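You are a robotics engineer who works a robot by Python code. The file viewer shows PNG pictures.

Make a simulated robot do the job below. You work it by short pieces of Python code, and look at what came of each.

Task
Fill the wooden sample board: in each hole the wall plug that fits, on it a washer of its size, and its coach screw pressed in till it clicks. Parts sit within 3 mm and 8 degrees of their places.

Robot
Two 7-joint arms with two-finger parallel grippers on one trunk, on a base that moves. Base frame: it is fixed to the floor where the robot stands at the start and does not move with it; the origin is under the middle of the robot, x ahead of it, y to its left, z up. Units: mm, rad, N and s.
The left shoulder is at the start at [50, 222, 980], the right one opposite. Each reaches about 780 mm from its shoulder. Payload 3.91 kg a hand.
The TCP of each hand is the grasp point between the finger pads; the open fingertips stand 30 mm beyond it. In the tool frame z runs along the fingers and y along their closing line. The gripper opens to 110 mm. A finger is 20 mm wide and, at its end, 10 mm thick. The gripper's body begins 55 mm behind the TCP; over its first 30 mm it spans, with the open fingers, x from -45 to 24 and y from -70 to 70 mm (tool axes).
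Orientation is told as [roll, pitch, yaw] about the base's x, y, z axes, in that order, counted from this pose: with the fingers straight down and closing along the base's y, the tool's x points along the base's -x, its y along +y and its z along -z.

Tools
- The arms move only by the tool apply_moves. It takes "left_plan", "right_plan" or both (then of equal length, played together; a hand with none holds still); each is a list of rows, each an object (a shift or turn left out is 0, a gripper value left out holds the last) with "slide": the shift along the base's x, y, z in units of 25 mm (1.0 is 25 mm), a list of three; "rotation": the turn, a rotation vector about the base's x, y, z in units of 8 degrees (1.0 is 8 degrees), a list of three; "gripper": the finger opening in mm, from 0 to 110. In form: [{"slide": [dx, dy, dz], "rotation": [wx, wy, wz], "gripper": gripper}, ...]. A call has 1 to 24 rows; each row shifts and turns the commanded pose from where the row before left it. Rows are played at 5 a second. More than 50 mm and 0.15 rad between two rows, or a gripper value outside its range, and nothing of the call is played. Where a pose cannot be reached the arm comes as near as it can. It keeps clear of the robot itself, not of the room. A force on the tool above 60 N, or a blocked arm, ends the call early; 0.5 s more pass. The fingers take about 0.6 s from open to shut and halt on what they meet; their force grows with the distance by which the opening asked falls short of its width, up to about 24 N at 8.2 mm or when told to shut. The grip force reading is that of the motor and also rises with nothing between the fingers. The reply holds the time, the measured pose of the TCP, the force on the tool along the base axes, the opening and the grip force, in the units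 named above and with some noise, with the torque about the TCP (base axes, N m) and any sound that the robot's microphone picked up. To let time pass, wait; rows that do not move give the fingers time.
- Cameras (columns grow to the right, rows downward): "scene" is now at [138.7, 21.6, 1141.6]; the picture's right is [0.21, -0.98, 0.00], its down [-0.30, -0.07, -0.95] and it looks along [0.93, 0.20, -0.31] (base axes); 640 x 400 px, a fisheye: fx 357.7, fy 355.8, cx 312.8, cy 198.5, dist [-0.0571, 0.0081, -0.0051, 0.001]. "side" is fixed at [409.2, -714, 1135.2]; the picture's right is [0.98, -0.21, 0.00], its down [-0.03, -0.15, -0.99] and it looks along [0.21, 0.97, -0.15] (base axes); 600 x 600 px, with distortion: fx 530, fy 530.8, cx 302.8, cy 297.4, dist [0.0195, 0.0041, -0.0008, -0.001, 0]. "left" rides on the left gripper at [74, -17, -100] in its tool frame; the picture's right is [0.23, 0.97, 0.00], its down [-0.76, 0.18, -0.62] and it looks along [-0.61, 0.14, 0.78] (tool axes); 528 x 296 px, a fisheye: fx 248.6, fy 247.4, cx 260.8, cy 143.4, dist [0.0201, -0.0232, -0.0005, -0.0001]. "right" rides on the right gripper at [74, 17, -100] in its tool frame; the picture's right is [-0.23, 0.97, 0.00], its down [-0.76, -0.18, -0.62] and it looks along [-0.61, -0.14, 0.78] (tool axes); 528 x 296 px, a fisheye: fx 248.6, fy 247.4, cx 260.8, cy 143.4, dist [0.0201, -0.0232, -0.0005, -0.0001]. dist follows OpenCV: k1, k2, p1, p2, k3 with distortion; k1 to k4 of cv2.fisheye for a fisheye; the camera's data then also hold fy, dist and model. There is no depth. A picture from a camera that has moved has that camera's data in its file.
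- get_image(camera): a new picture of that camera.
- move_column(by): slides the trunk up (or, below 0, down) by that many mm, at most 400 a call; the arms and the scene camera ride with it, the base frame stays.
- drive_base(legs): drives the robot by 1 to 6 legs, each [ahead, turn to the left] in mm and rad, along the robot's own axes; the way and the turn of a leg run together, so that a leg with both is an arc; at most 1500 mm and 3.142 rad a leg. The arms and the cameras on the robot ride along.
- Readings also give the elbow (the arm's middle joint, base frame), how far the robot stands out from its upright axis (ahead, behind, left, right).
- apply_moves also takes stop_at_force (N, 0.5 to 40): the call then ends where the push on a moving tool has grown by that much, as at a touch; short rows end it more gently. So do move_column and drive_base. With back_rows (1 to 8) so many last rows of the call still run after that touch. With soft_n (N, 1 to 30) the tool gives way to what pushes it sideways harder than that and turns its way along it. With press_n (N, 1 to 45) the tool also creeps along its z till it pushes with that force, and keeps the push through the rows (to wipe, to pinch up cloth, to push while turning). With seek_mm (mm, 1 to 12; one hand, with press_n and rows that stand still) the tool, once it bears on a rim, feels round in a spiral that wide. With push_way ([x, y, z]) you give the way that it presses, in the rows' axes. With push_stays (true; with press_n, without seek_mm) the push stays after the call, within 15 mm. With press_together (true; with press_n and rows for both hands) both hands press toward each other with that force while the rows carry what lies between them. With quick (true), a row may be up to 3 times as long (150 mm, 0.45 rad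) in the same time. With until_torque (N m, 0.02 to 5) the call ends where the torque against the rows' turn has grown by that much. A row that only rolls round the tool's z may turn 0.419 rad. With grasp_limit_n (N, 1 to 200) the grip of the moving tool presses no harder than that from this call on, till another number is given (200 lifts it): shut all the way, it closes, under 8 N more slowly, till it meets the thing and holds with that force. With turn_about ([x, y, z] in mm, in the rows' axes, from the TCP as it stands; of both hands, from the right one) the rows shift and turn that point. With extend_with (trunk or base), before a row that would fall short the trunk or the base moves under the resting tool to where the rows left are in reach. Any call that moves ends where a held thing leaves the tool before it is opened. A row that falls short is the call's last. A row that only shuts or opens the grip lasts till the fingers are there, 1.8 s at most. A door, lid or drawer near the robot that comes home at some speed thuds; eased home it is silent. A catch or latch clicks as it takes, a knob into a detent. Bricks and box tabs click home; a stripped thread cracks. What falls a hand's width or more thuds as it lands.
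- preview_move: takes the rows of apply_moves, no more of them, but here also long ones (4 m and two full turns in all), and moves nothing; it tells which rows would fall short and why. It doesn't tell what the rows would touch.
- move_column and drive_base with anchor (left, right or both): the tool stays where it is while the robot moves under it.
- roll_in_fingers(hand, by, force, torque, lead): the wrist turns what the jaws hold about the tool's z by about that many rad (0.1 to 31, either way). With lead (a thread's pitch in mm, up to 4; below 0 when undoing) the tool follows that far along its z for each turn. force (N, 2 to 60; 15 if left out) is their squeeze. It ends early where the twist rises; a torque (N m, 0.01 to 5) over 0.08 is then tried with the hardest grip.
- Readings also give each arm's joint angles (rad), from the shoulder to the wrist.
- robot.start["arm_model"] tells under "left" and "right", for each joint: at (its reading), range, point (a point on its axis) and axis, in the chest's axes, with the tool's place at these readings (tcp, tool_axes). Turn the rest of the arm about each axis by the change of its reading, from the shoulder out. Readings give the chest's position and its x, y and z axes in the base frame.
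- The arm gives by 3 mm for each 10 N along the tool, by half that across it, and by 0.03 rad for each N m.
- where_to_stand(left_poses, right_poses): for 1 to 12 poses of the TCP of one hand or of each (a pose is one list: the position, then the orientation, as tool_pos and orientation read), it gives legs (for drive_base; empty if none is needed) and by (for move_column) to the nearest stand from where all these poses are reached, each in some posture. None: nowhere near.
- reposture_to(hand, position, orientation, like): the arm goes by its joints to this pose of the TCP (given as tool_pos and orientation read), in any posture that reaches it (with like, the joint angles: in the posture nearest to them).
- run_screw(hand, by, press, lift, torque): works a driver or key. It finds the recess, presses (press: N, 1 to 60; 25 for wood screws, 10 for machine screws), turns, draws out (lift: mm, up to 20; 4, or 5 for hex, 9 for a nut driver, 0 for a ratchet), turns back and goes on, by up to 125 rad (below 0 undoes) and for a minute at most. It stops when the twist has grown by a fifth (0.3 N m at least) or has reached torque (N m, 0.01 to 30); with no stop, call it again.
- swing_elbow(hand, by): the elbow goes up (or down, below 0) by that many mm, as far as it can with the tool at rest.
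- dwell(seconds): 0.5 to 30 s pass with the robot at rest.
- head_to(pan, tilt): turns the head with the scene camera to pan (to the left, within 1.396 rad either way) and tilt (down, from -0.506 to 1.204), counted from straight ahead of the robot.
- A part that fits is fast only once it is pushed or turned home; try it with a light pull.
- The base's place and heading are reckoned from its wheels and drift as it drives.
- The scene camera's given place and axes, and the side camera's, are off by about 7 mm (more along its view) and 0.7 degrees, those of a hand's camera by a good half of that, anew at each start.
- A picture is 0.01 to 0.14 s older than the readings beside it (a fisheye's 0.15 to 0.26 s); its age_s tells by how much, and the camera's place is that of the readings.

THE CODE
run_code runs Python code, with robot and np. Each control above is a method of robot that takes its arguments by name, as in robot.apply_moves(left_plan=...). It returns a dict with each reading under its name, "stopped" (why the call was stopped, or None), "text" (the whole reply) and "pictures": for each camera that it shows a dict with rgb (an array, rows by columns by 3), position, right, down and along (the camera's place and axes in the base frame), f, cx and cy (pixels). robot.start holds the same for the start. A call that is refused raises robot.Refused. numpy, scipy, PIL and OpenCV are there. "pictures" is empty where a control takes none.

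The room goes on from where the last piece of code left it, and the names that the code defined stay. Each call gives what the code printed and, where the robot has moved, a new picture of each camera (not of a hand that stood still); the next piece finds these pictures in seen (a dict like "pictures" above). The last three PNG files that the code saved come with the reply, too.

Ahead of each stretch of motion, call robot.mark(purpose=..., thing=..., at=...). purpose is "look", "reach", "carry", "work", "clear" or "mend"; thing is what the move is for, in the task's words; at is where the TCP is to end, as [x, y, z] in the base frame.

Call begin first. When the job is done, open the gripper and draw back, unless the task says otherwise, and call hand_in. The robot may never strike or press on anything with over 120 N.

Request:
begin()

```text
The code runs in /workdir/runs/start0.
time: 0.0
left_tool_pos: [343.9, 211.0, 1073.6]
left_orientation: [-0.003, 0.0, 0.003]
left_force: [0.8, 0.8, 0.5]
left_torque: [0.01, -0.03, 0.01]
left_grip_width: 110.2
left_grip_force: 0.0
left_joint angles: [2.328, 0.826, -1.56, 1.742, 2.22, -2.011, 1.072]
left_elbow: [207.8, 427.4, 1128.0]
right_tool_pos: [274.2, -50.0, 1142.6]
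right_orientation: [0.0, 0.0, -0.001]
right_force: [-0.1, 0.4, 0.3]
right_torque: [-0.01, 0.0, -0.01]
right_grip_width: 110.1
right_grip_force: 0.2
right_joint angles: [2.407, 0.34, -1.342, 1.522, -0.721, 2.011, -1.658]
right_elbow: [240.3, -300.1, 1197.0]
trunk travel left (down, up): [-222.0, 261.0]
robot x, y, heading: [-1.8, 0.3, 0.002]
stands out: [390.0, 293.0, 490.0, 368.0]
chest position: [-0.4, 0.7, 979.8]
chest axes: [[1.0, 0.0, 0.0], [0.0, 1.0, 0.0], [0.0, 0.0, 1.0]]
head pan, tilt: [0.215, 0.316]
at 0 s; pictures: scene, right, left, side
```

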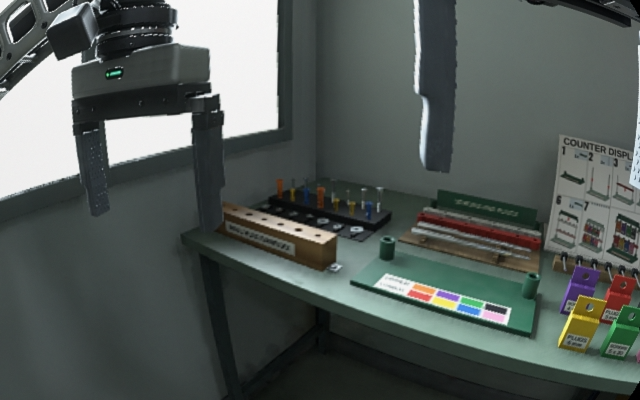

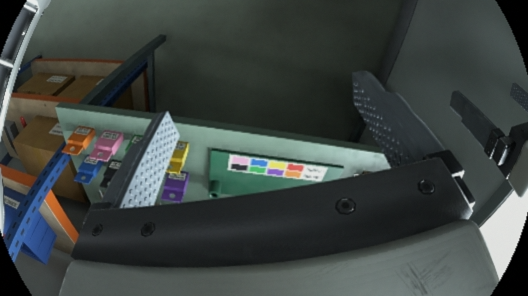

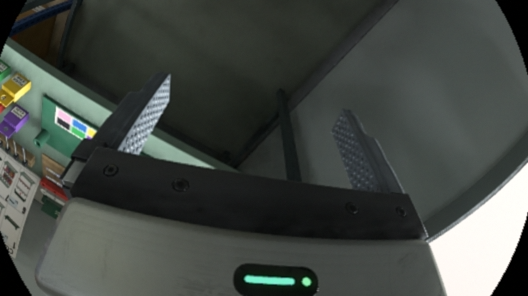

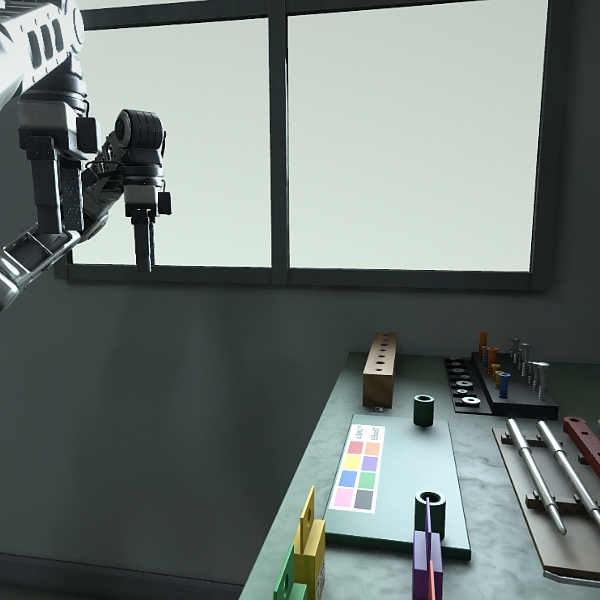

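```python
import cv2, json
from PIL import Image
s=robot.start
print(s.keys())
for k,v in s['pictures'].items():
    print(k,{a:(b if a!='rgb' else b.shape) for a,b in v.items()})
print(s['arm_model'])
def crop(p,x0,y0,x1,y1,sc,name,gamma=1.0):
    im=p['rgb'][y0:y1,x0:x1]
    im=cv2.resize(im,None,fx=sc,fy=sc,interpolation=cv2.INTER_CUBIC)
    if gamma!=1: im=(255*(im/255.)**gamma).astype(np.uint8)
    Image.fromarray(im).save(name)
P0=s['pictures']
crop(P0['scene'],200,160,420,290,6,'a.png',0.8)
crop(P0['side'],340,310,580,440,5,'b.png',0.8)
```

```text
dict_keys(['stopped', 'text', 'time', 'left_tool_pos', 'left_orientation', 'left_force', 'left_torque', 'left_grip_width', 'left_grip_force', 'left_joint angles', 'left_elbow', 'right_tool_pos', 'right_orientation', 'right_force', 'right_torque', 'right_grip_width', 'right_grip_force', 'right_joint angles', 'right_elbow', 'trunk travel left (down, up)', 'robot x, y, heading', 'stands out', 'chest position', 'chest axes', 'head pan, tilt', 'pictures', 'arm_model'])
scene {'position': array([ 138.7,   21.6, 1141.6]), 'right': array([ 0.2135, -0.9769,  0.    ]), 'down': array([-0.3035, -0.0663, -0.9505]), 'along': array([ 0.9286,  0.2029, -0.3106]), 'f': 357.7, 'cx': 312.8, 'cy': 198.5, 'fy': 355.8, 'dist': array([-0.0571,  0.0081, -0.0051,  0.001 ]), 'model': 'fisheye', 'age_s': 0.208, 'rgb': (400, 640, 3)}
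right {'position': array([ 200.6,  -33.6, 1243. ]), 'right': array([0.2289, 0.9735, 0.0014]), 'down': array([ 0.7615, -0.1799,  0.6227]), 'along': array([ 0.6065, -0.1415, -0.7825]), 'f': 248.6, 'cx': 260.8, 'cy': 143.4, 'fy': 247.4, 'dist': array([ 0.0201, -0.0232, -0.0005, -0.0001]), 'model': 'fisheye', 'age_s': 0.183, 'rgb': (296, 528, 3)}
left {'position': array([ 270.1,  193.2, 1173. ]), 'right': array([-0.2278,  0.9737, -0.001 ]), 'down': array([0.7621, 0.1789, 0.6222]), 'along': array([ 0.606 ,  0.141 , -0.7829]), 'f': 248.6, 'cx': 260.8, 'cy': 143.4, 'fy': 247.4, 'dist': array([ 0.0201, -0.0232, -0.0005, -0.0001]), 'model': 'fisheye', 'age_s': 0.191, 'rgb': (296, 528, 3)}
side {'position': array([ 409.2, -714. , 1135.2]), 'right': array([ 0.9774, -0.2113,  0.    ]), 'down': array([-0.0327, -0.1512, -0.988 ]), 'along': array([ 0.2088,  0.9657, -0.1546]), 'f': 530.0, 'cx': 302.8, 'cy': 297.4, 'fy': 530.8, 'dist': array([ 0.0195,  0.0041, -0.0008, -0.001 ,  0.    ]), 'model': 'radial', 'age_s': 0.08, 'rgb': (600, 600, 3)}
{'left': {'at': [2.32914, 0.82502, -1.56032, 1.74131, 2.22058, -2.0101, 1.07093], 'range': [[-1.15192, 2.96706], [-0.40143, 2.56563], [-2.56563, 2.56563], [0.03491, 2.51327], [-2.86234, 2.86234], [-2.00713, 2.00713], [-3.00197, 3.00197]], 'point': [[50.0, 157.8, 0.0], [50.0, 222.2, 0.0], [94.0, 287.8, 41.7], [207.1, 427.3, 149.1], [258.7, 366.4, 199.3], [343.9, 211.0, 282.8], [343.9, 210.9, 227.8]], 'axis': [[0.0, -1.0, 0.0], [-0.6877, 0.0, 0.726], [-0.4926, -0.7346, -0.4666], [0.6932, -0.0071, -0.7207], [-0.4349, 0.7933, -0.4261], [-0.877, -0.4804, 0.0006], [0.0001, 0.0011, 1.0]], 'slides': [False, False, False, False, False, False, False], 'tcp': [343.8, 210.8, 92.8], 'tool_axes': [[-1.0, -0.0013, 0.0001], [-0.0013, 1.0, -0.0011], [-0.0001, -0.0011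, -1.0]]}, 'right': {'at': [2.40681, 0.33964, -1.34286, 1.52263, -0.72012, 2.00992, -1.65859], 'range': [[-1.15192, 2.96706], [-0.40143, 2.56563], [-2.56563, 2.56563], [0.03491, 2.51327], [-2.86234, 2.86234], [-2.00713, 2.00713], [-3.00197, 3.00197]], 'point': [[50.0, -157.8, 0.0], [50.0, -222.2, 0.0], [106.4, -252.0, 62.5], [239.1, -303.0, 216.1], [259.1, -227.5, 268.9], [274.8, -50.9, 352.2], [274.8, -50.9, 297.2]], 'axis': [[0.0, -1.0, 0.0], [0.742, 0.0, -0.6704], [0.6321, -0.3331, 0.6996], [-0.7733, -0.213, 0.5972], [0.0803, 0.9014, 0.4255], [-0.9961, 0.0885, 0.0006], [-0.0006, 0.0004, -1.0]], 'slides': [False, False, False, False, False, False, False], 'tcp': [274.7, -50.9, 162.2], 'tool_axes': [[-1.0, 0.0008, 0.0006], [0.0008, 1.0, 0.0004], [-0.0006, 0.0004, -1.0]]}}
at 0 s; pictures: a.png, b.png
```

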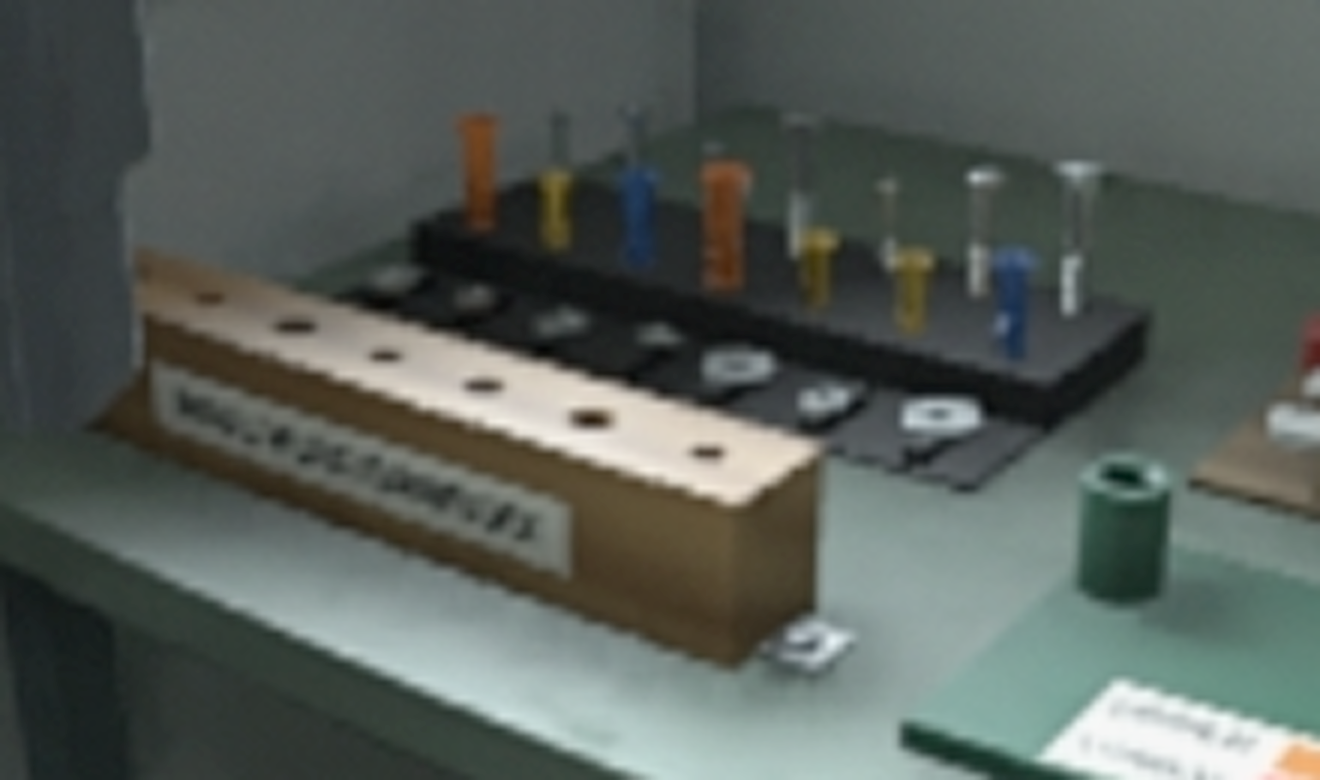

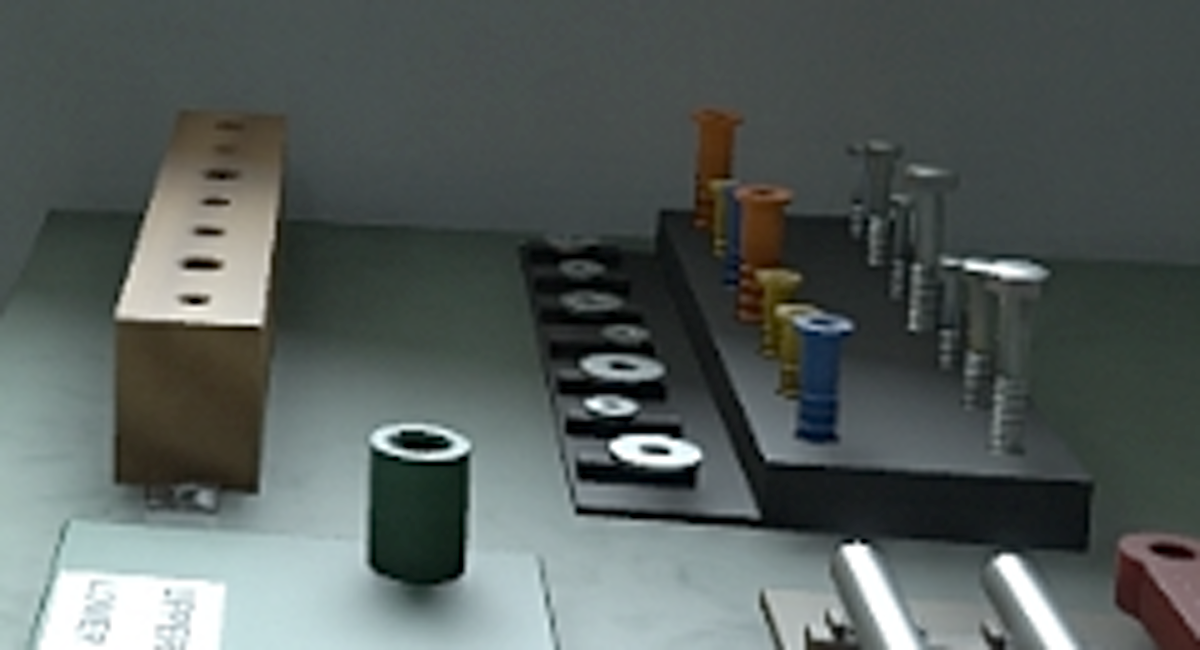

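```python
from scipy.spatial.transform import Rotation as Rot
from scipy.optimize import least_squares
np.set_printoptions(precision=2,suppress=True,linewidth=160)
def Kof(p): return np.array([[p['f'],0,p['cx']],[0,p['fy'],p['cy']],[0,0,1.]])
def Rof(p):
    M=np.array([p['right'],p['down'],p['along']]).T
    u,_,v=np.linalg.svd(M); return u@v
def camray(p,uv):
    uv=np.array(uv,float).reshape(-1,1,2)
    if p['model']=='fisheye':
        xd=(uv[:,0,0]-p['cx'])/p['f']; yd=(uv[:,0,1]-p['cy'])/p['fy']
        td=np.hypot(xd,yd); t=td.copy(); k=p['dist']
        for _ in range(15):
            f=t*(1+k[0]*t**2+k[1]*t**4+k[2]*t**6+k[3]*t**8)-td
            df=1+3*k[0]*t**2+5*k[1]*t**4+7*k[2]*t**6+9*k[3]*t**8
            t=t-f/df
        sc=np.sin(t)/np.maximum(td,1e-9)
        d=np.c_[xd*sc,yd*sc,np.cos(t)]
    else:
        n=cv2.undistortPoints(uv,Kof(p),p['dist']).reshape(-1,2)
        d=np.c_[n,np.ones(len(n))]
    return d/np.linalg.norm(d,axis=1)[:,None]
def ray(p,uv): return camray(p,uv)@Rof(p).T
def camproj(p,c):
    if p['model']=='fisheye':
        r=np.hypot(c[:,0],c[:,1]); t=np.arctan2(r,c[:,2]); k=p['dist']
        td=t*(1+k[0]*t**2+k[1]*t**4+k[2]*t**6+k[3]*t**8)
        sc=td/np.maximum(r,1e-9)
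        return np.c_[p['f']*c[:,0]*sc+p['cx'],p['fy']*c[:,1]*sc+p['cy']]
    return cv2.projectPoints(c,np.zeros(3),np.zeros(3),Kof(p),p['dist'])[0].reshape(-1,2)
def proj(p,X):
    X=np.array(X,float).reshape(-1,3)
    return camproj(p,(X-p['position'])@Rof(p))
def tri(obs):
    A=np.zeros((3,3));b=np.zeros(3)
    for p,uv in obs:
        d=ray(p,uv)[0];M=np.eye(3)-np.outer(d,d);A+=M;b+=M@p['position']
    X=np.linalg.solve(A,b)
    return X,[ (proj(p,X)[0]-uv).round(1) for p,uv in obs]
def onz(p,uv,z):
    d=ray(p,uv); t=(z-p['position'][2])/d[:,2]; return p['position']+d*t[:,None]
def un(u,v,x0,y0,sc): return np.array([(u+.5)/sc-.5+x0,(v+.5)/sc-.5+y0])
A=lambda u,v:un(u,v,200,160,6); B=lambda u,v:un(u,v,340,310,5)
pairs={'h1':((708,453),(194,299)),'h2':((591,418),(201,263)),'h3':((483,385),(208,231)),'h4':((385,355),(215,201)),'h5':((295,326),(220,174)),'h6':((209,298),(225,149)),
'bc1':((745,503),(116,320)),'bc2':((822,443),(264,325)),'bb1':((737,668),(116,482)),
'p1':((1014,260),(824,322)),'p2':((914,260),(800,312)),'p3':((819,238),(779,276)),'p4':((727,166),(762,193)),'p7':((479,120),(717,116)),
's1':((1079,170),(1017,268)),'s2':((984,177),(982,266)),'s4':((800,123),(930,173)),
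'w1':((941,413),(656,450)),'w2':((824,398),(611,404)),'w3':((738,365),(622,366)),'w4':((659,335),(626,333)),'w5':((561,321),(591,300)),'w6':((476,295),(580,267)),
'rc':((1045,390),(765,463)),'rc2':((1150,312),(1090,480)),'cyl':((1125,472),(420,441))}
for k,(a,b) in pairs.items():
    print(k,*tri([(P0['scene'],A(*a)),(P0['side'],B(*b))]))
```

```text
h1 [731.91 141.95 868.47] [array([0.1, 1.8]), array([ 0.7, -1.8])]
h2 [750.09 183.99 868.85] [array([0.1, 1.8]), array([ 0.6, -1.8])]
h3 [768.54 225.98 869.02] [array([0.1, 1.8]), array([ 0.6, -1.8])]
h4 [786.91 267.35 869.3 ] [array([0.1, 1.7]), array([ 0.5, -1.7])]
h5 [804.59 308.3  869.85] [array([0.1, 1.8]), array([ 0.5, -1.7])]
h6 [823.12 350.89 870.15] [array([0.1, 1.9]), array([ 0.5, -1.9])]
bc1 [697.1  123.69 868.82] [array([0.1, 2.1]), array([ 0.8, -2. ])]
bc2 [744.88 108.28 868.81] [array([0.1, 2.1]), array([ 0.8, -2.2])]
bb1 [699.3  125.72 810.37] [array([0.2, 2.3]), array([ 1. , -2.3])]
p1 [926.13  60.86 872.53] [array([0.1, 1.7]), array([ 0.6, -2.2])]
p2 [943.69 101.66 863.26] [array([0.1, 1.8]), array([ 0.7, -2.4])]
p3 [961.03 142.72 863.91] [array([0.1, 1.8]), array([ 0.6, -2.4])]
p4 [978.79 184.58 885.48] [array([0.1, 2.4]), array([ 0.7, -3. ])]
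p7 [1034.11  310.1   884.72] [array([0.1, 1.9]), array([ 0.5, -2.3])]
s1 [981.51  38.79 894.43] [array([0.1, 1.6]), array([ 0.6, -2.4])]
s2 [998.15  78.83 883.42] [array([0.1, 1.8]), array([ 0.6, -2.5])]
s4 [1035.32  163.26  893.11] [array([0. , 1.3]), array([ 0.4, -1.7])]
w1 [879.47  82.55 824.36] [array([0.1, 2.2]), array([ 0.9, -2.7])]
w2 [887.43 128.43 824.25] [array([0.1, 1.8]), array([ 0.7, -2.2])]
w3 [912.94 166.79 824.71] [array([0.1, 1.8]), array([ 0.7, -2.2])]
w4 [935.26 203.87 825.49] [array([0.1, 2. ]), array([ 0.7, -2.5])]
w5 [943.78 247.69 825.28] [array([0.1, 1.9]), array([ 0.6, -2.2])]
w6 [961.7  290.4  826.71] [array([0.1, 2. ]), array([ 0.7, -2.4])]
rc [896.78  44.63 830.92] [array([0.1, 1.7]), array([ 0.7, -2.2])]
rc2 [988.31   5.17 832.55] [array([0.1, 1.6]), array([ 0.7, -2.4])]
cyl [758.41  12.95 860.25] [array([0.2, 2.3]), array([ 1. , -2.7])]
at 0 s; pictures: none, as the robot has not moved
```

```python
th=np.arctan2(823.12-731.91,350.89-141.95); print(np.degrees(th))
U=np.array([np.cos(th),-np.sin(th),0]);V=np.array([np.sin(th),np.cos(th),0]);Z=np.array([0,0,1.])
T=np.array([U,V,Z])
print('side table',onz(P0['side'],[(349.5,352),(240,598),(300,462),(599,364)],810)@T.T)
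print('scene table',onz(P0['scene'],[(181,234),(318,178),(400,335),(540,383),(435,198)],810)@T.T)
print('floor',onz(P0['scene'],[(322,350),(232,399)],0)@T.T)
def W(u,v,z): return u*U+v*V+z*Z
poses=[list(W(u,v,z))+[0,0,-th] for u,v,z in [(613,423,895),(613,695,895),(613,423,1020),(613,695,1020),(884,428,915),(884,700,915),(884,428,1000),(884,700,1000),(770,425,848),(770,697,848)]]
r=robot.where_to_stand(left_poses=poses);print(r['text'])
r=robot.where_to_stand(right_poses=poses);print(r['text'])
crop(P0['scene'],0,0,640,400,2,'a.png',0.6)
crop(P0['left'],0,0,528,296,2.5,'b.png',0.6)
crop(P0['right'],0,0,528,296,2.5,'c.png',0.6)
```

```text
23.583040444097396
side table [[ 526.86  740.62  810.  ]
 [ 526.69  -97.27  810.  ]
 [ 526.11  159.22  810.  ]
 [1074.54  747.71  810.  ]]
scene table [[ 532.78  764.58  810.  ]
 [1146.39  796.34  810.  ]
 [ 502.73  199.92  810.  ]
 [ 486.16  -22.05  810.  ]
 [1169.66  362.33  810.  ]]
floor [[1143.41  765.17    0.  ]
 [ 661.24  866.46    0.  ]]
legs: [[0.0, 0.321], [474.3, 0.0], [0.0, -0.845]]
by: 200.0
legs: [[0.0, 0.588], [540.8, 0.0], [0.0, 0.459]]
by: -100.0
at 0 s; pictures: scene, side, a.png, b.png, c.png
```

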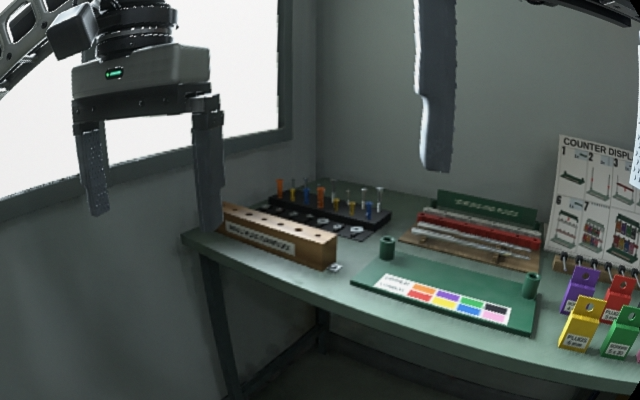

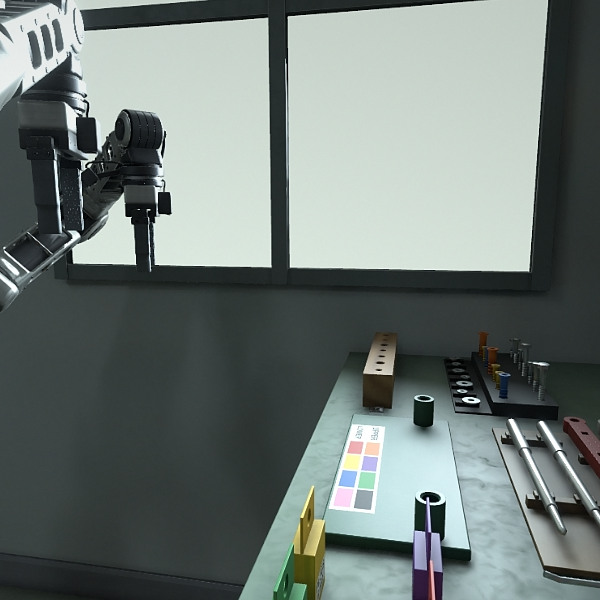

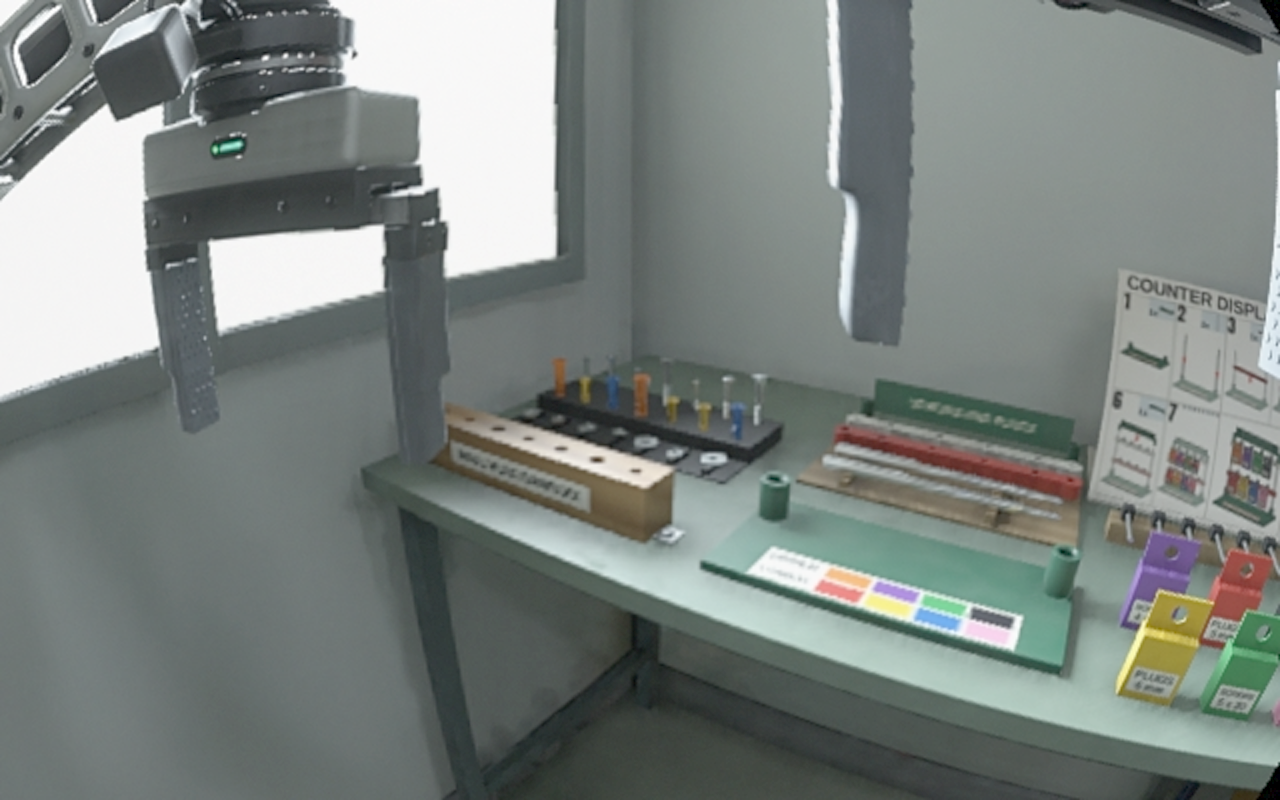

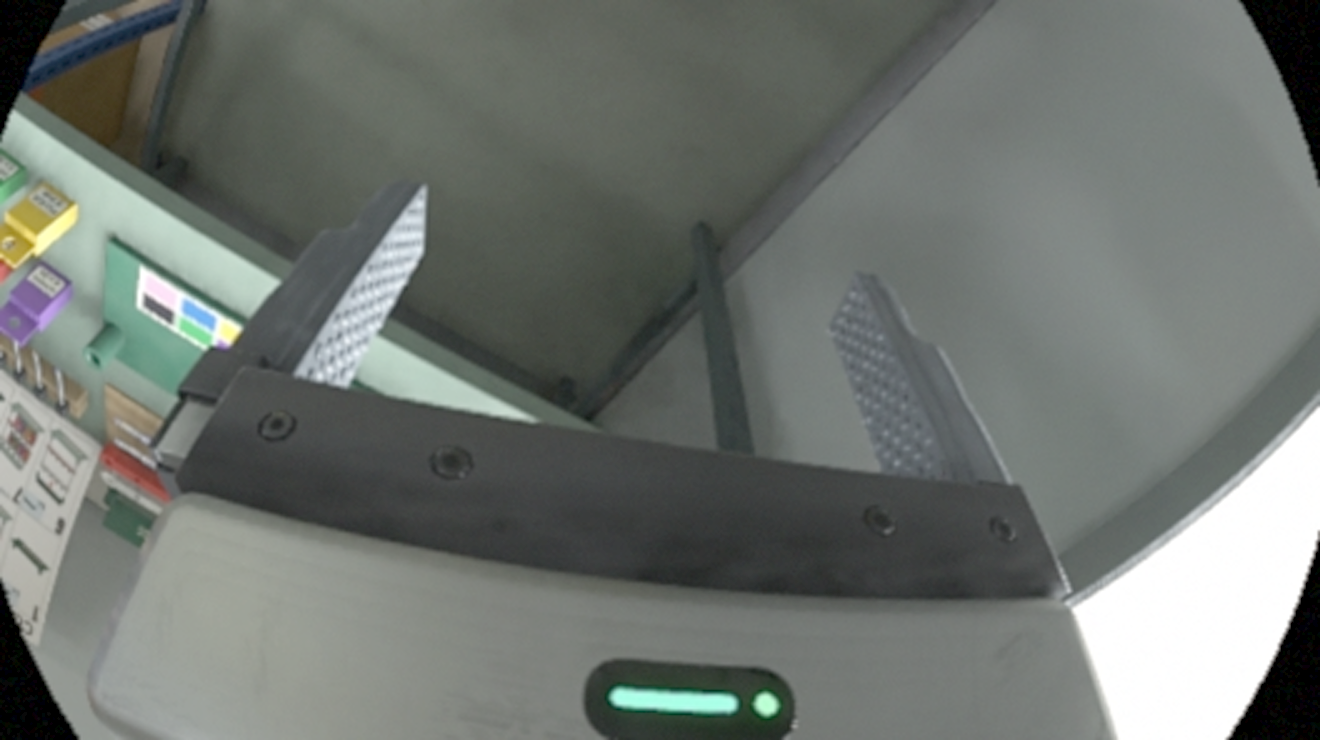

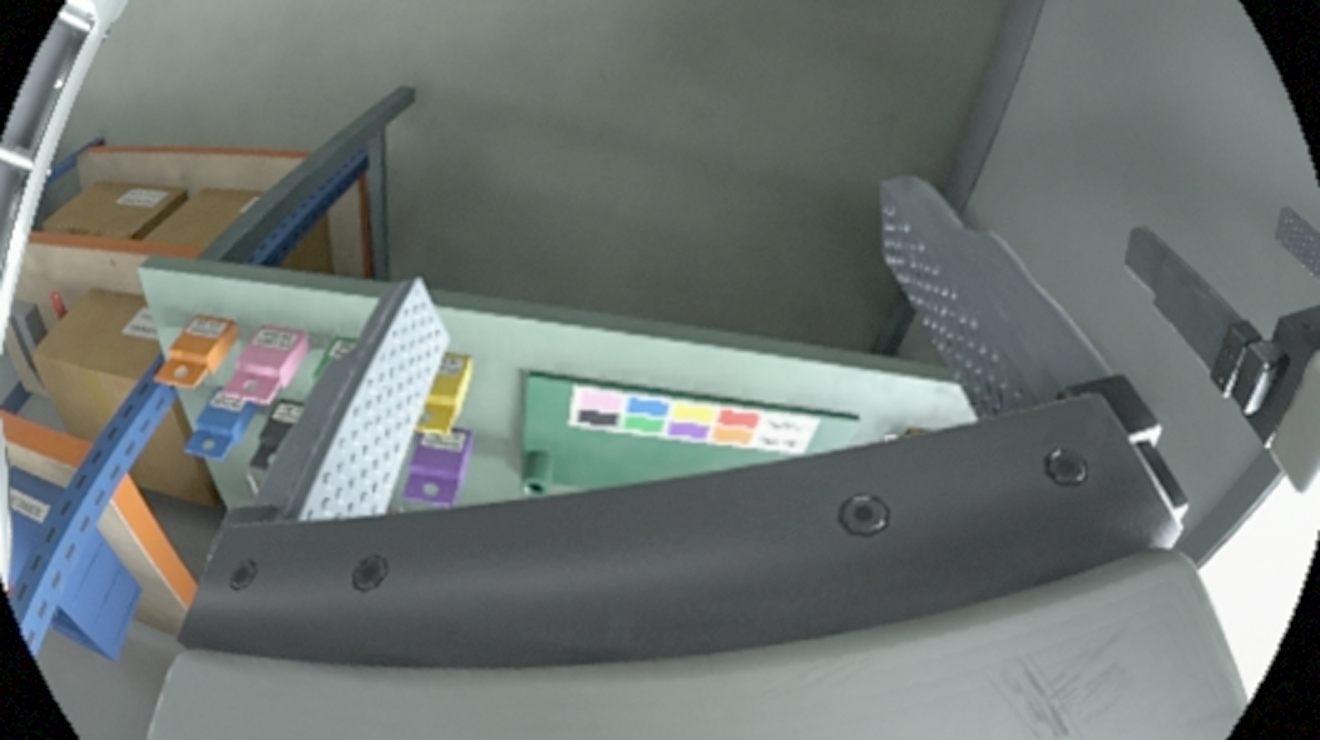

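```python
print('skirt',onz(P0['left'],np.array([(955,0),(720,248),(850,108),(700,225)])/2.5,0)@T.T)
print('skirt r',onz(P0['right'],np.array([(1015,0),(945,195),(405,92)])/2.5,0)@T.T)
print('skirt side',onz(P0['side'],[(0,583),(200,598)],0)@T.T)
X,e=tri([(P0['scene'],np.array([278,127.])),(P0['side'],np.array([530,271.]))]);print('window',T@X,e)
X,e=tri([(P0['scene'],np.array([291,139.])),(P0['side'],np.array([549,291.]))]);print('window',T@X,e)
AM=s['arm_model']
def fk(side,q):
    m=AM[side]; R=np.eye(3);t=np.zeros(3);pts=[]
    for i in range(7):
        p=np.array(m['point'][i]);a=np.array(m['axis'][i]);a/=np.linalg.norm(a)
        pts.append(R@p+t)
        Ri=Rot.from_rotvec(a*(q[i]-m['at'][i])).as_matrix()
        t=t+R@(p-Ri@p);R=R@Ri
    return R@np.array(m['tcp'])+t,R@np.array(m['tool_axes']).T,np.array(pts)
print(fk('left',AM['left']['at']))
print(T@np.array([474.3*np.cos(.321),474.3*np.sin(.321),0]))
```

```text
skirt [[-129.01  779.81    0.  ]
 [ 588.06  777.03    0.  ]
 [ 184.19  776.04    0.  ]
 [ 571.34  708.24    0.  ]]
skirt r [[  91.79  800.49    0.  ]
 [ 576.36  803.57    0.  ]
 [ 562.66 -403.41    0.  ]]
skirt side [[-560.07  806.87    0.  ]
 [  75.46  859.71    0.  ]]
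window [ 930.73  793.77 1012.69] [array([0. , 1.8]), array([ 0.3, -2.5])]
window [969.47 774.89 971.15] [array([0.1, 2. ]), array([ 0.4, -2.8])]
(array([343.8, 210.8,  92.8]), array([[-1., -0., -0.],
       [-0.,  1., -0.],
       [ 0., -0., -1.]]), array([[ 50. , 157.8,   0. ],
       [ 50. , 222.2,   0. ],
       [ 94. , 287.8,  41.7],
       [207.1, 427.3, 149.1],
       [258.7, 366.4, 199.3],
       [343.9, 211. , 282.8],
       [343.9, 210.9, 227.8]]))
[352.61 317.21   0.  ]
at 0 s; pictures: none, as the robot has not moved
```

```python
R0=np.diag([-1.,1,-1])
def Rori(o): return Rot.from_euler('xyz',o).as_matrix()@R0
rng=np.array(AM['left']['range'])
def ik(p,R,q0,w=0.3,qref=None):
    qref=q0 if qref is None else qref
    def f(q):
        t,Rr,_=fk('left',q)
        return np.r_[t-p,300*Rot.from_matrix(Rr@R.T).as_rotvec(),w*(q-qref)]
    r=least_squares(f,np.clip(q0,rng[:,0]+1e-3,rng[:,1]-1e-3),bounds=(rng[:,0],rng[:,1]))
    return r.x,np.linalg.norm(r.fun[:6])
def test(uc,vc,head,zc):
    C=W(uc,vc,zc);Rb=Rot.from_euler('z',head).as_matrix()
    for ref in (np.array(AM['left']['at']),rng.mean(1)):
      q=np.array(AM['left']['at'])
      for u,v,z in [(613,423,980),(613,423,895),(613,695,895),(613,695,980),(690,697,980),(770,697,848),(884,700,910),(884,428,910),(770,425,848)]:
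        q,e=ik(Rb.T@(W(u,v,z)-C),Rb.T@Rori([0,0,-th]),q,2,ref)
        el=T@(Rb@fk('left',q)[2][3]+C)
        print((u,v,z),q,round(e,1),el.round())
      print()
test(336,210,-.524,1180)
r=robot.preview_move(left_plan=[{'slide':[0,0,-6]}]);print(r)
```

```text
(613, 423, 980) [ 1.9   1.3  -1.97  2.51  1.58 -1.46  1.31] 13.9 [ 537.  694. 1204.]
(613, 423, 895) [ 1.61  1.26 -2.09  2.5   1.19 -1.28  1.4 ] 0.1 [ 548.  690. 1175.]
(613, 695, 895) [ 1.78  2.03 -2.03  2.    1.37 -1.37  0.13] 0.0 [ 332.  711. 1147.]
(613, 695, 980) [ 1.92  2.06 -1.81  2.05  1.46 -1.71  0.11] 0.0 [ 327.  708. 1134.]
(690, 697, 980) [ 1.94  1.79 -1.9   1.83  1.5  -1.62  0.16] 0.0 [ 403.  723. 1157.]
(770, 697, 848) [ 1.62  1.38 -2.12  1.41  1.67 -1.08  0.11] 0.0 [ 515.  705. 1173.]
(884, 700, 910) [ 1.56  1.02 -1.92  0.82  1.82 -1.3  -0.12] 0.1 [ 609.  648. 1171.]
(884, 428, 910) [ 1.62  0.76 -1.92  1.36  1.68 -1.27  0.7 ] 0.0 [ 660.  589. 1184.]
(770, 425, 848) [ 1.54  0.96 -2.02  1.84  1.42 -1.12  1.03] 0.0 [ 621.  637. 1166.]

(613, 423, 980) [ 0.73  1.2  -0.71  2.51  1.47 -1.83  1.29] 13.9 [ 532.  686. 1100.]
(613, 423, 895) [ 0.35  1.18 -0.72  2.5   1.08 -1.67  1.22] 0.1 [ 498.  687. 1067.]
(613, 695, 895) [-0.43  0.69  0.83  2.    0.88 -2.01 -0.17] 0.1 [353. 634. 975.]
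(613, 695, 980) [-0.69  0.96  1.06  2.05  1.26 -2.01  0.05] 0.1 [ 349.  688. 1054.]
(690, 697, 980) [-0.25  1.1   0.65  1.82  1.18 -2.01  0.07] 0.1 [ 425.  696. 1055.]
(770, 697, 848) [ 0.19  1.16 -0.21  1.41  1.18 -1.51  0.04] 0.0 [ 483.  691. 1064.]
(884, 700, 910) [ 0.89  0.73 -0.09  0.82  0.53 -1.79 -0.32] 0.0 [ 616.  601. 1055.]
(884, 428, 910) [ 0.78  0.42 -0.36  1.36  0.6  -1.99  0.37] 0.0 [629. 515. 997.]
(770, 425, 848) [ 0.47  0.74 -0.58  1.84  0.88 -1.8   0.74] 0.0 [549. 604. 986.]

{'stopped': None, 'text': 'every row is in reach', 'every row is in reach': '', 'pictures': {}}
at 0 s; pictures: scene, side
```

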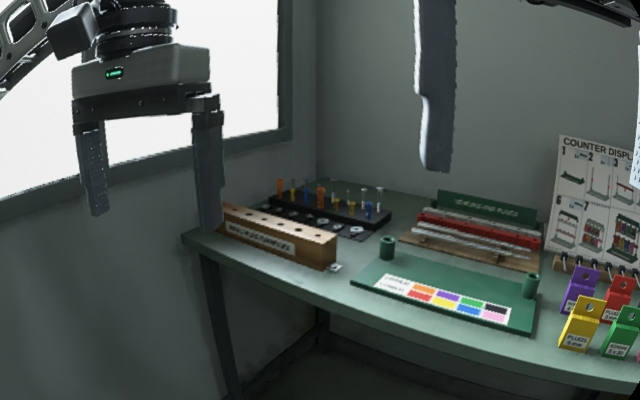

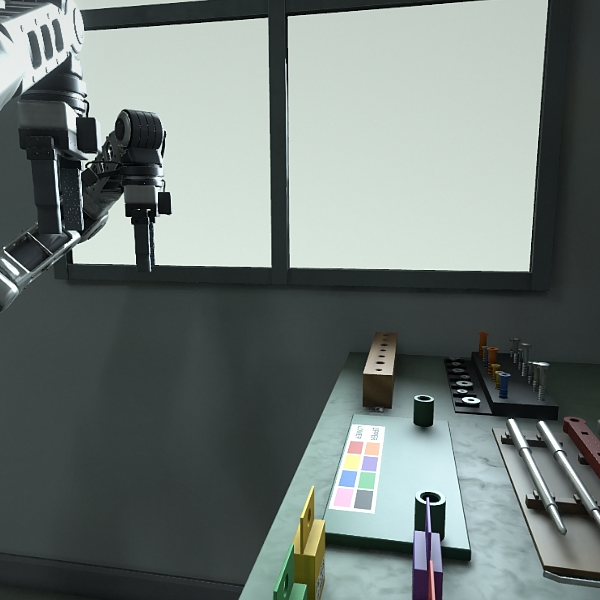

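```python
goal=W(318,208,0);hd=-.524
def sim(legs):
    x,y,h=-1.8,.3,.002
    for L,a in legs:
        c=L*np.sinc(a/2/np.pi);x+=c*np.cos(h+a/2);y+=c*np.sin(h+a/2);h+=a
    return np.array([x,y,h])
so=least_squares(lambda x:(sim([[x[0],x[1]],[x[0]*1.5,hd-.002-x[1]]])[:2]-goal[:2]),[150,.5]).x
legs=[[float(so[0]),float(so[1])],[float(so[0]*1.5),float(hd-.002-so[1])]];print(legs,goal)
tc=goal+Rot.from_euler('z',hd).apply([344,211,1074])
robot.mark(purpose='reach',thing='wooden sample board and its parts',at=tc.tolist())
r=robot.drive_base(legs=legs);print(r['text'])
if not r['stopped']:
    r=robot.move_column(by=220,anchor='left');print(r['text'])
    robot.mark(purpose='look',thing='wooden sample board',at=list(r['left_tool_pos']))
    r=robot.head_to(pan=0.78,tilt=0.8)
```

```text
[[160.4059171235573, 0.6389413736576803], [240.60887568533593, -1.1649413736576804]] [374.66  63.4    0.  ]
time: 5.1
left_tool_pos: [776.6, 74.1, 1072.9]
left_orientation: [-0.001, 0.0, -0.523]
left_force: [-0.5, -0.6, -0.9]
left_torque: [0.0, 0.05, 0.03]
left_grip_width: 110.2
left_grip_force: 0.0
left_joint angles: [2.328, 0.824, -1.559, 1.74, 2.22, -2.011, 1.072]
left_elbow: [764.5, 330.8, 1126.4]
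right_tool_pos: [585.6, -116.2, 1142.7]
right_orientation: [0.0, 0.0, -0.524]
right_force: [0.3, -0.8, -0.9]
right_torque: [0.0, 0.0, 0.0]
right_grip_width: 110.1
right_grip_force: 0.0
right_joint angles: [2.407, 0.339, -1.342, 1.52, -0.721, 2.012, -1.658]
right_elbow: [426.5, -318.1, 1195.8]
trunk travel left (down, up): [-222.0, 261.0]
robot x, y, heading: [372.3, 62.8, -0.524]
stands out: [390.0, 293.0, 489.0, 368.0]
chest position: [372.5, 65.0, 979.6]
chest axes: [[0.8663, -0.4995, 0.0001], [0.4995, 0.8663, -0.0001], [0.0, 0.0002, 1.0]]
head pan, tilt: [0.215, 0.316]
time: 8.8
left_tool_pos: [776.8, 73.6, 1072.4]
left_orientation: [-0.001, 0.0, -0.523]
left_force: [1.2, -0.7, -0.1]
left_torque: [-0.02, -0.01, -0.05]
left_grip_width: 110.2
left_grip_force: 0.2
left_joint angles: [1.963, 1.025, -1.782, 2.203, 1.808, -1.553, 1.155]
left_elbow: [789.0, 363.0, 1262.0]
right_tool_pos: [586.0, -116.5, 1362.1]
right_orientation: [0.0, 0.0, -0.524]
right_force: [-1.2, -0.4, -1.2]
right_torque: [0.0, -0.03, -0.02]
right_grip_width: 110.1
right_grip_force: 0.0
right_joint angles: [2.403, 0.34, -1.339, 1.524, -0.723, 2.012, -1.656]
right_elbow: [432.7, -317.8, 1414.5]
trunk travel left (down, up): [-442.0, 41.0]
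robot x, y, heading: [372.5, 62.7, -0.524]
stands out: [389.0, 293.0, 528.0, 368.0]
chest position: [372.8, 63.6, 1200.3]
chest axes: [[0.8662, -0.4998, 0.0], [0.4998, 0.8662, 0.0], [0.0, 0.0, 1.0]]
head pan, tilt: [0.215, 0.316]
at 10 s; pictures: scene, right, left, side
```

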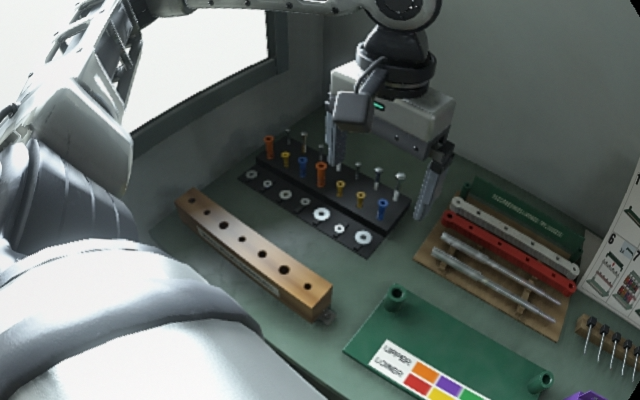

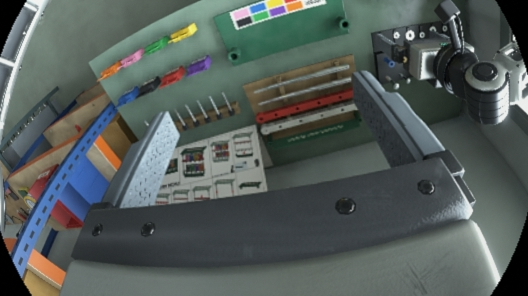

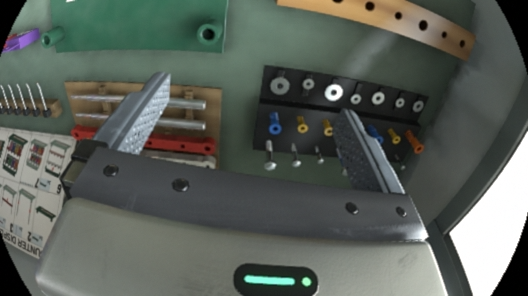

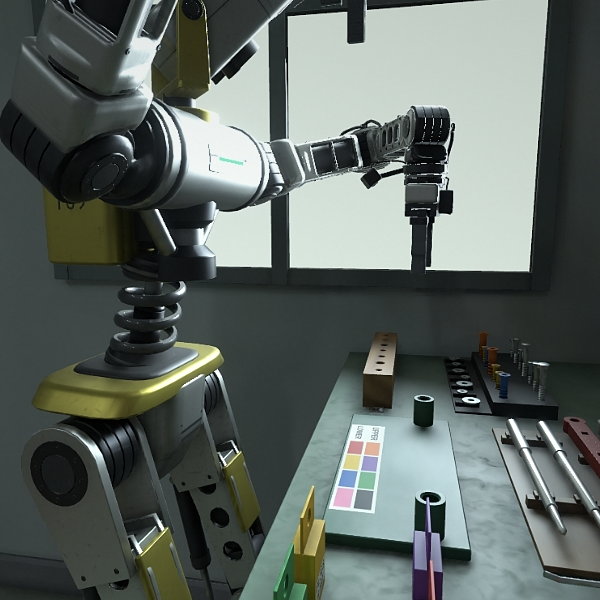

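```python
import time
def snap(cam,n=4):
    rs=[robot.get_image(camera=cam) for _ in range(n)]
    ps=[x['pictures'][cam] for x in rs]
    p=dict(ps[0])
    p['fl']=np.mean([q['rgb'].astype(np.float32) for q in ps],0)
    p['rgb']=p['fl'].round().astype(np.uint8)
    for k in ('position','right','down','along'): p[k]=np.mean([q[k] for q in ps],0)
    p['rs']=[{k:v for k,v in x.items() if k!='pictures'} for x in rs]
    p['sd']=np.std([q['position'] for q in ps],0)
    return p
t=time.time()
S1=snap('scene',6);L1=snap('left',6);D1=snap('side',6);R1=snap('right',4)
print(time.time()-t, L1['rs'][0], L1['sd'], S1['sd'])
crop(S1,165,115,425,325,5,'a.png',0.7)
crop(L1,245,0,485,185,6,'b.png',0.7)
crop(D1,430,320,570,425,9,'c.png',0.7)
```

```text
5.953489780426025 {'stopped': None, 'text': 'taken', 'taken': ''} [0. 0. 0.] [0. 0. 0.]
at 10 s; pictures: a.png, b.png, c.png
```

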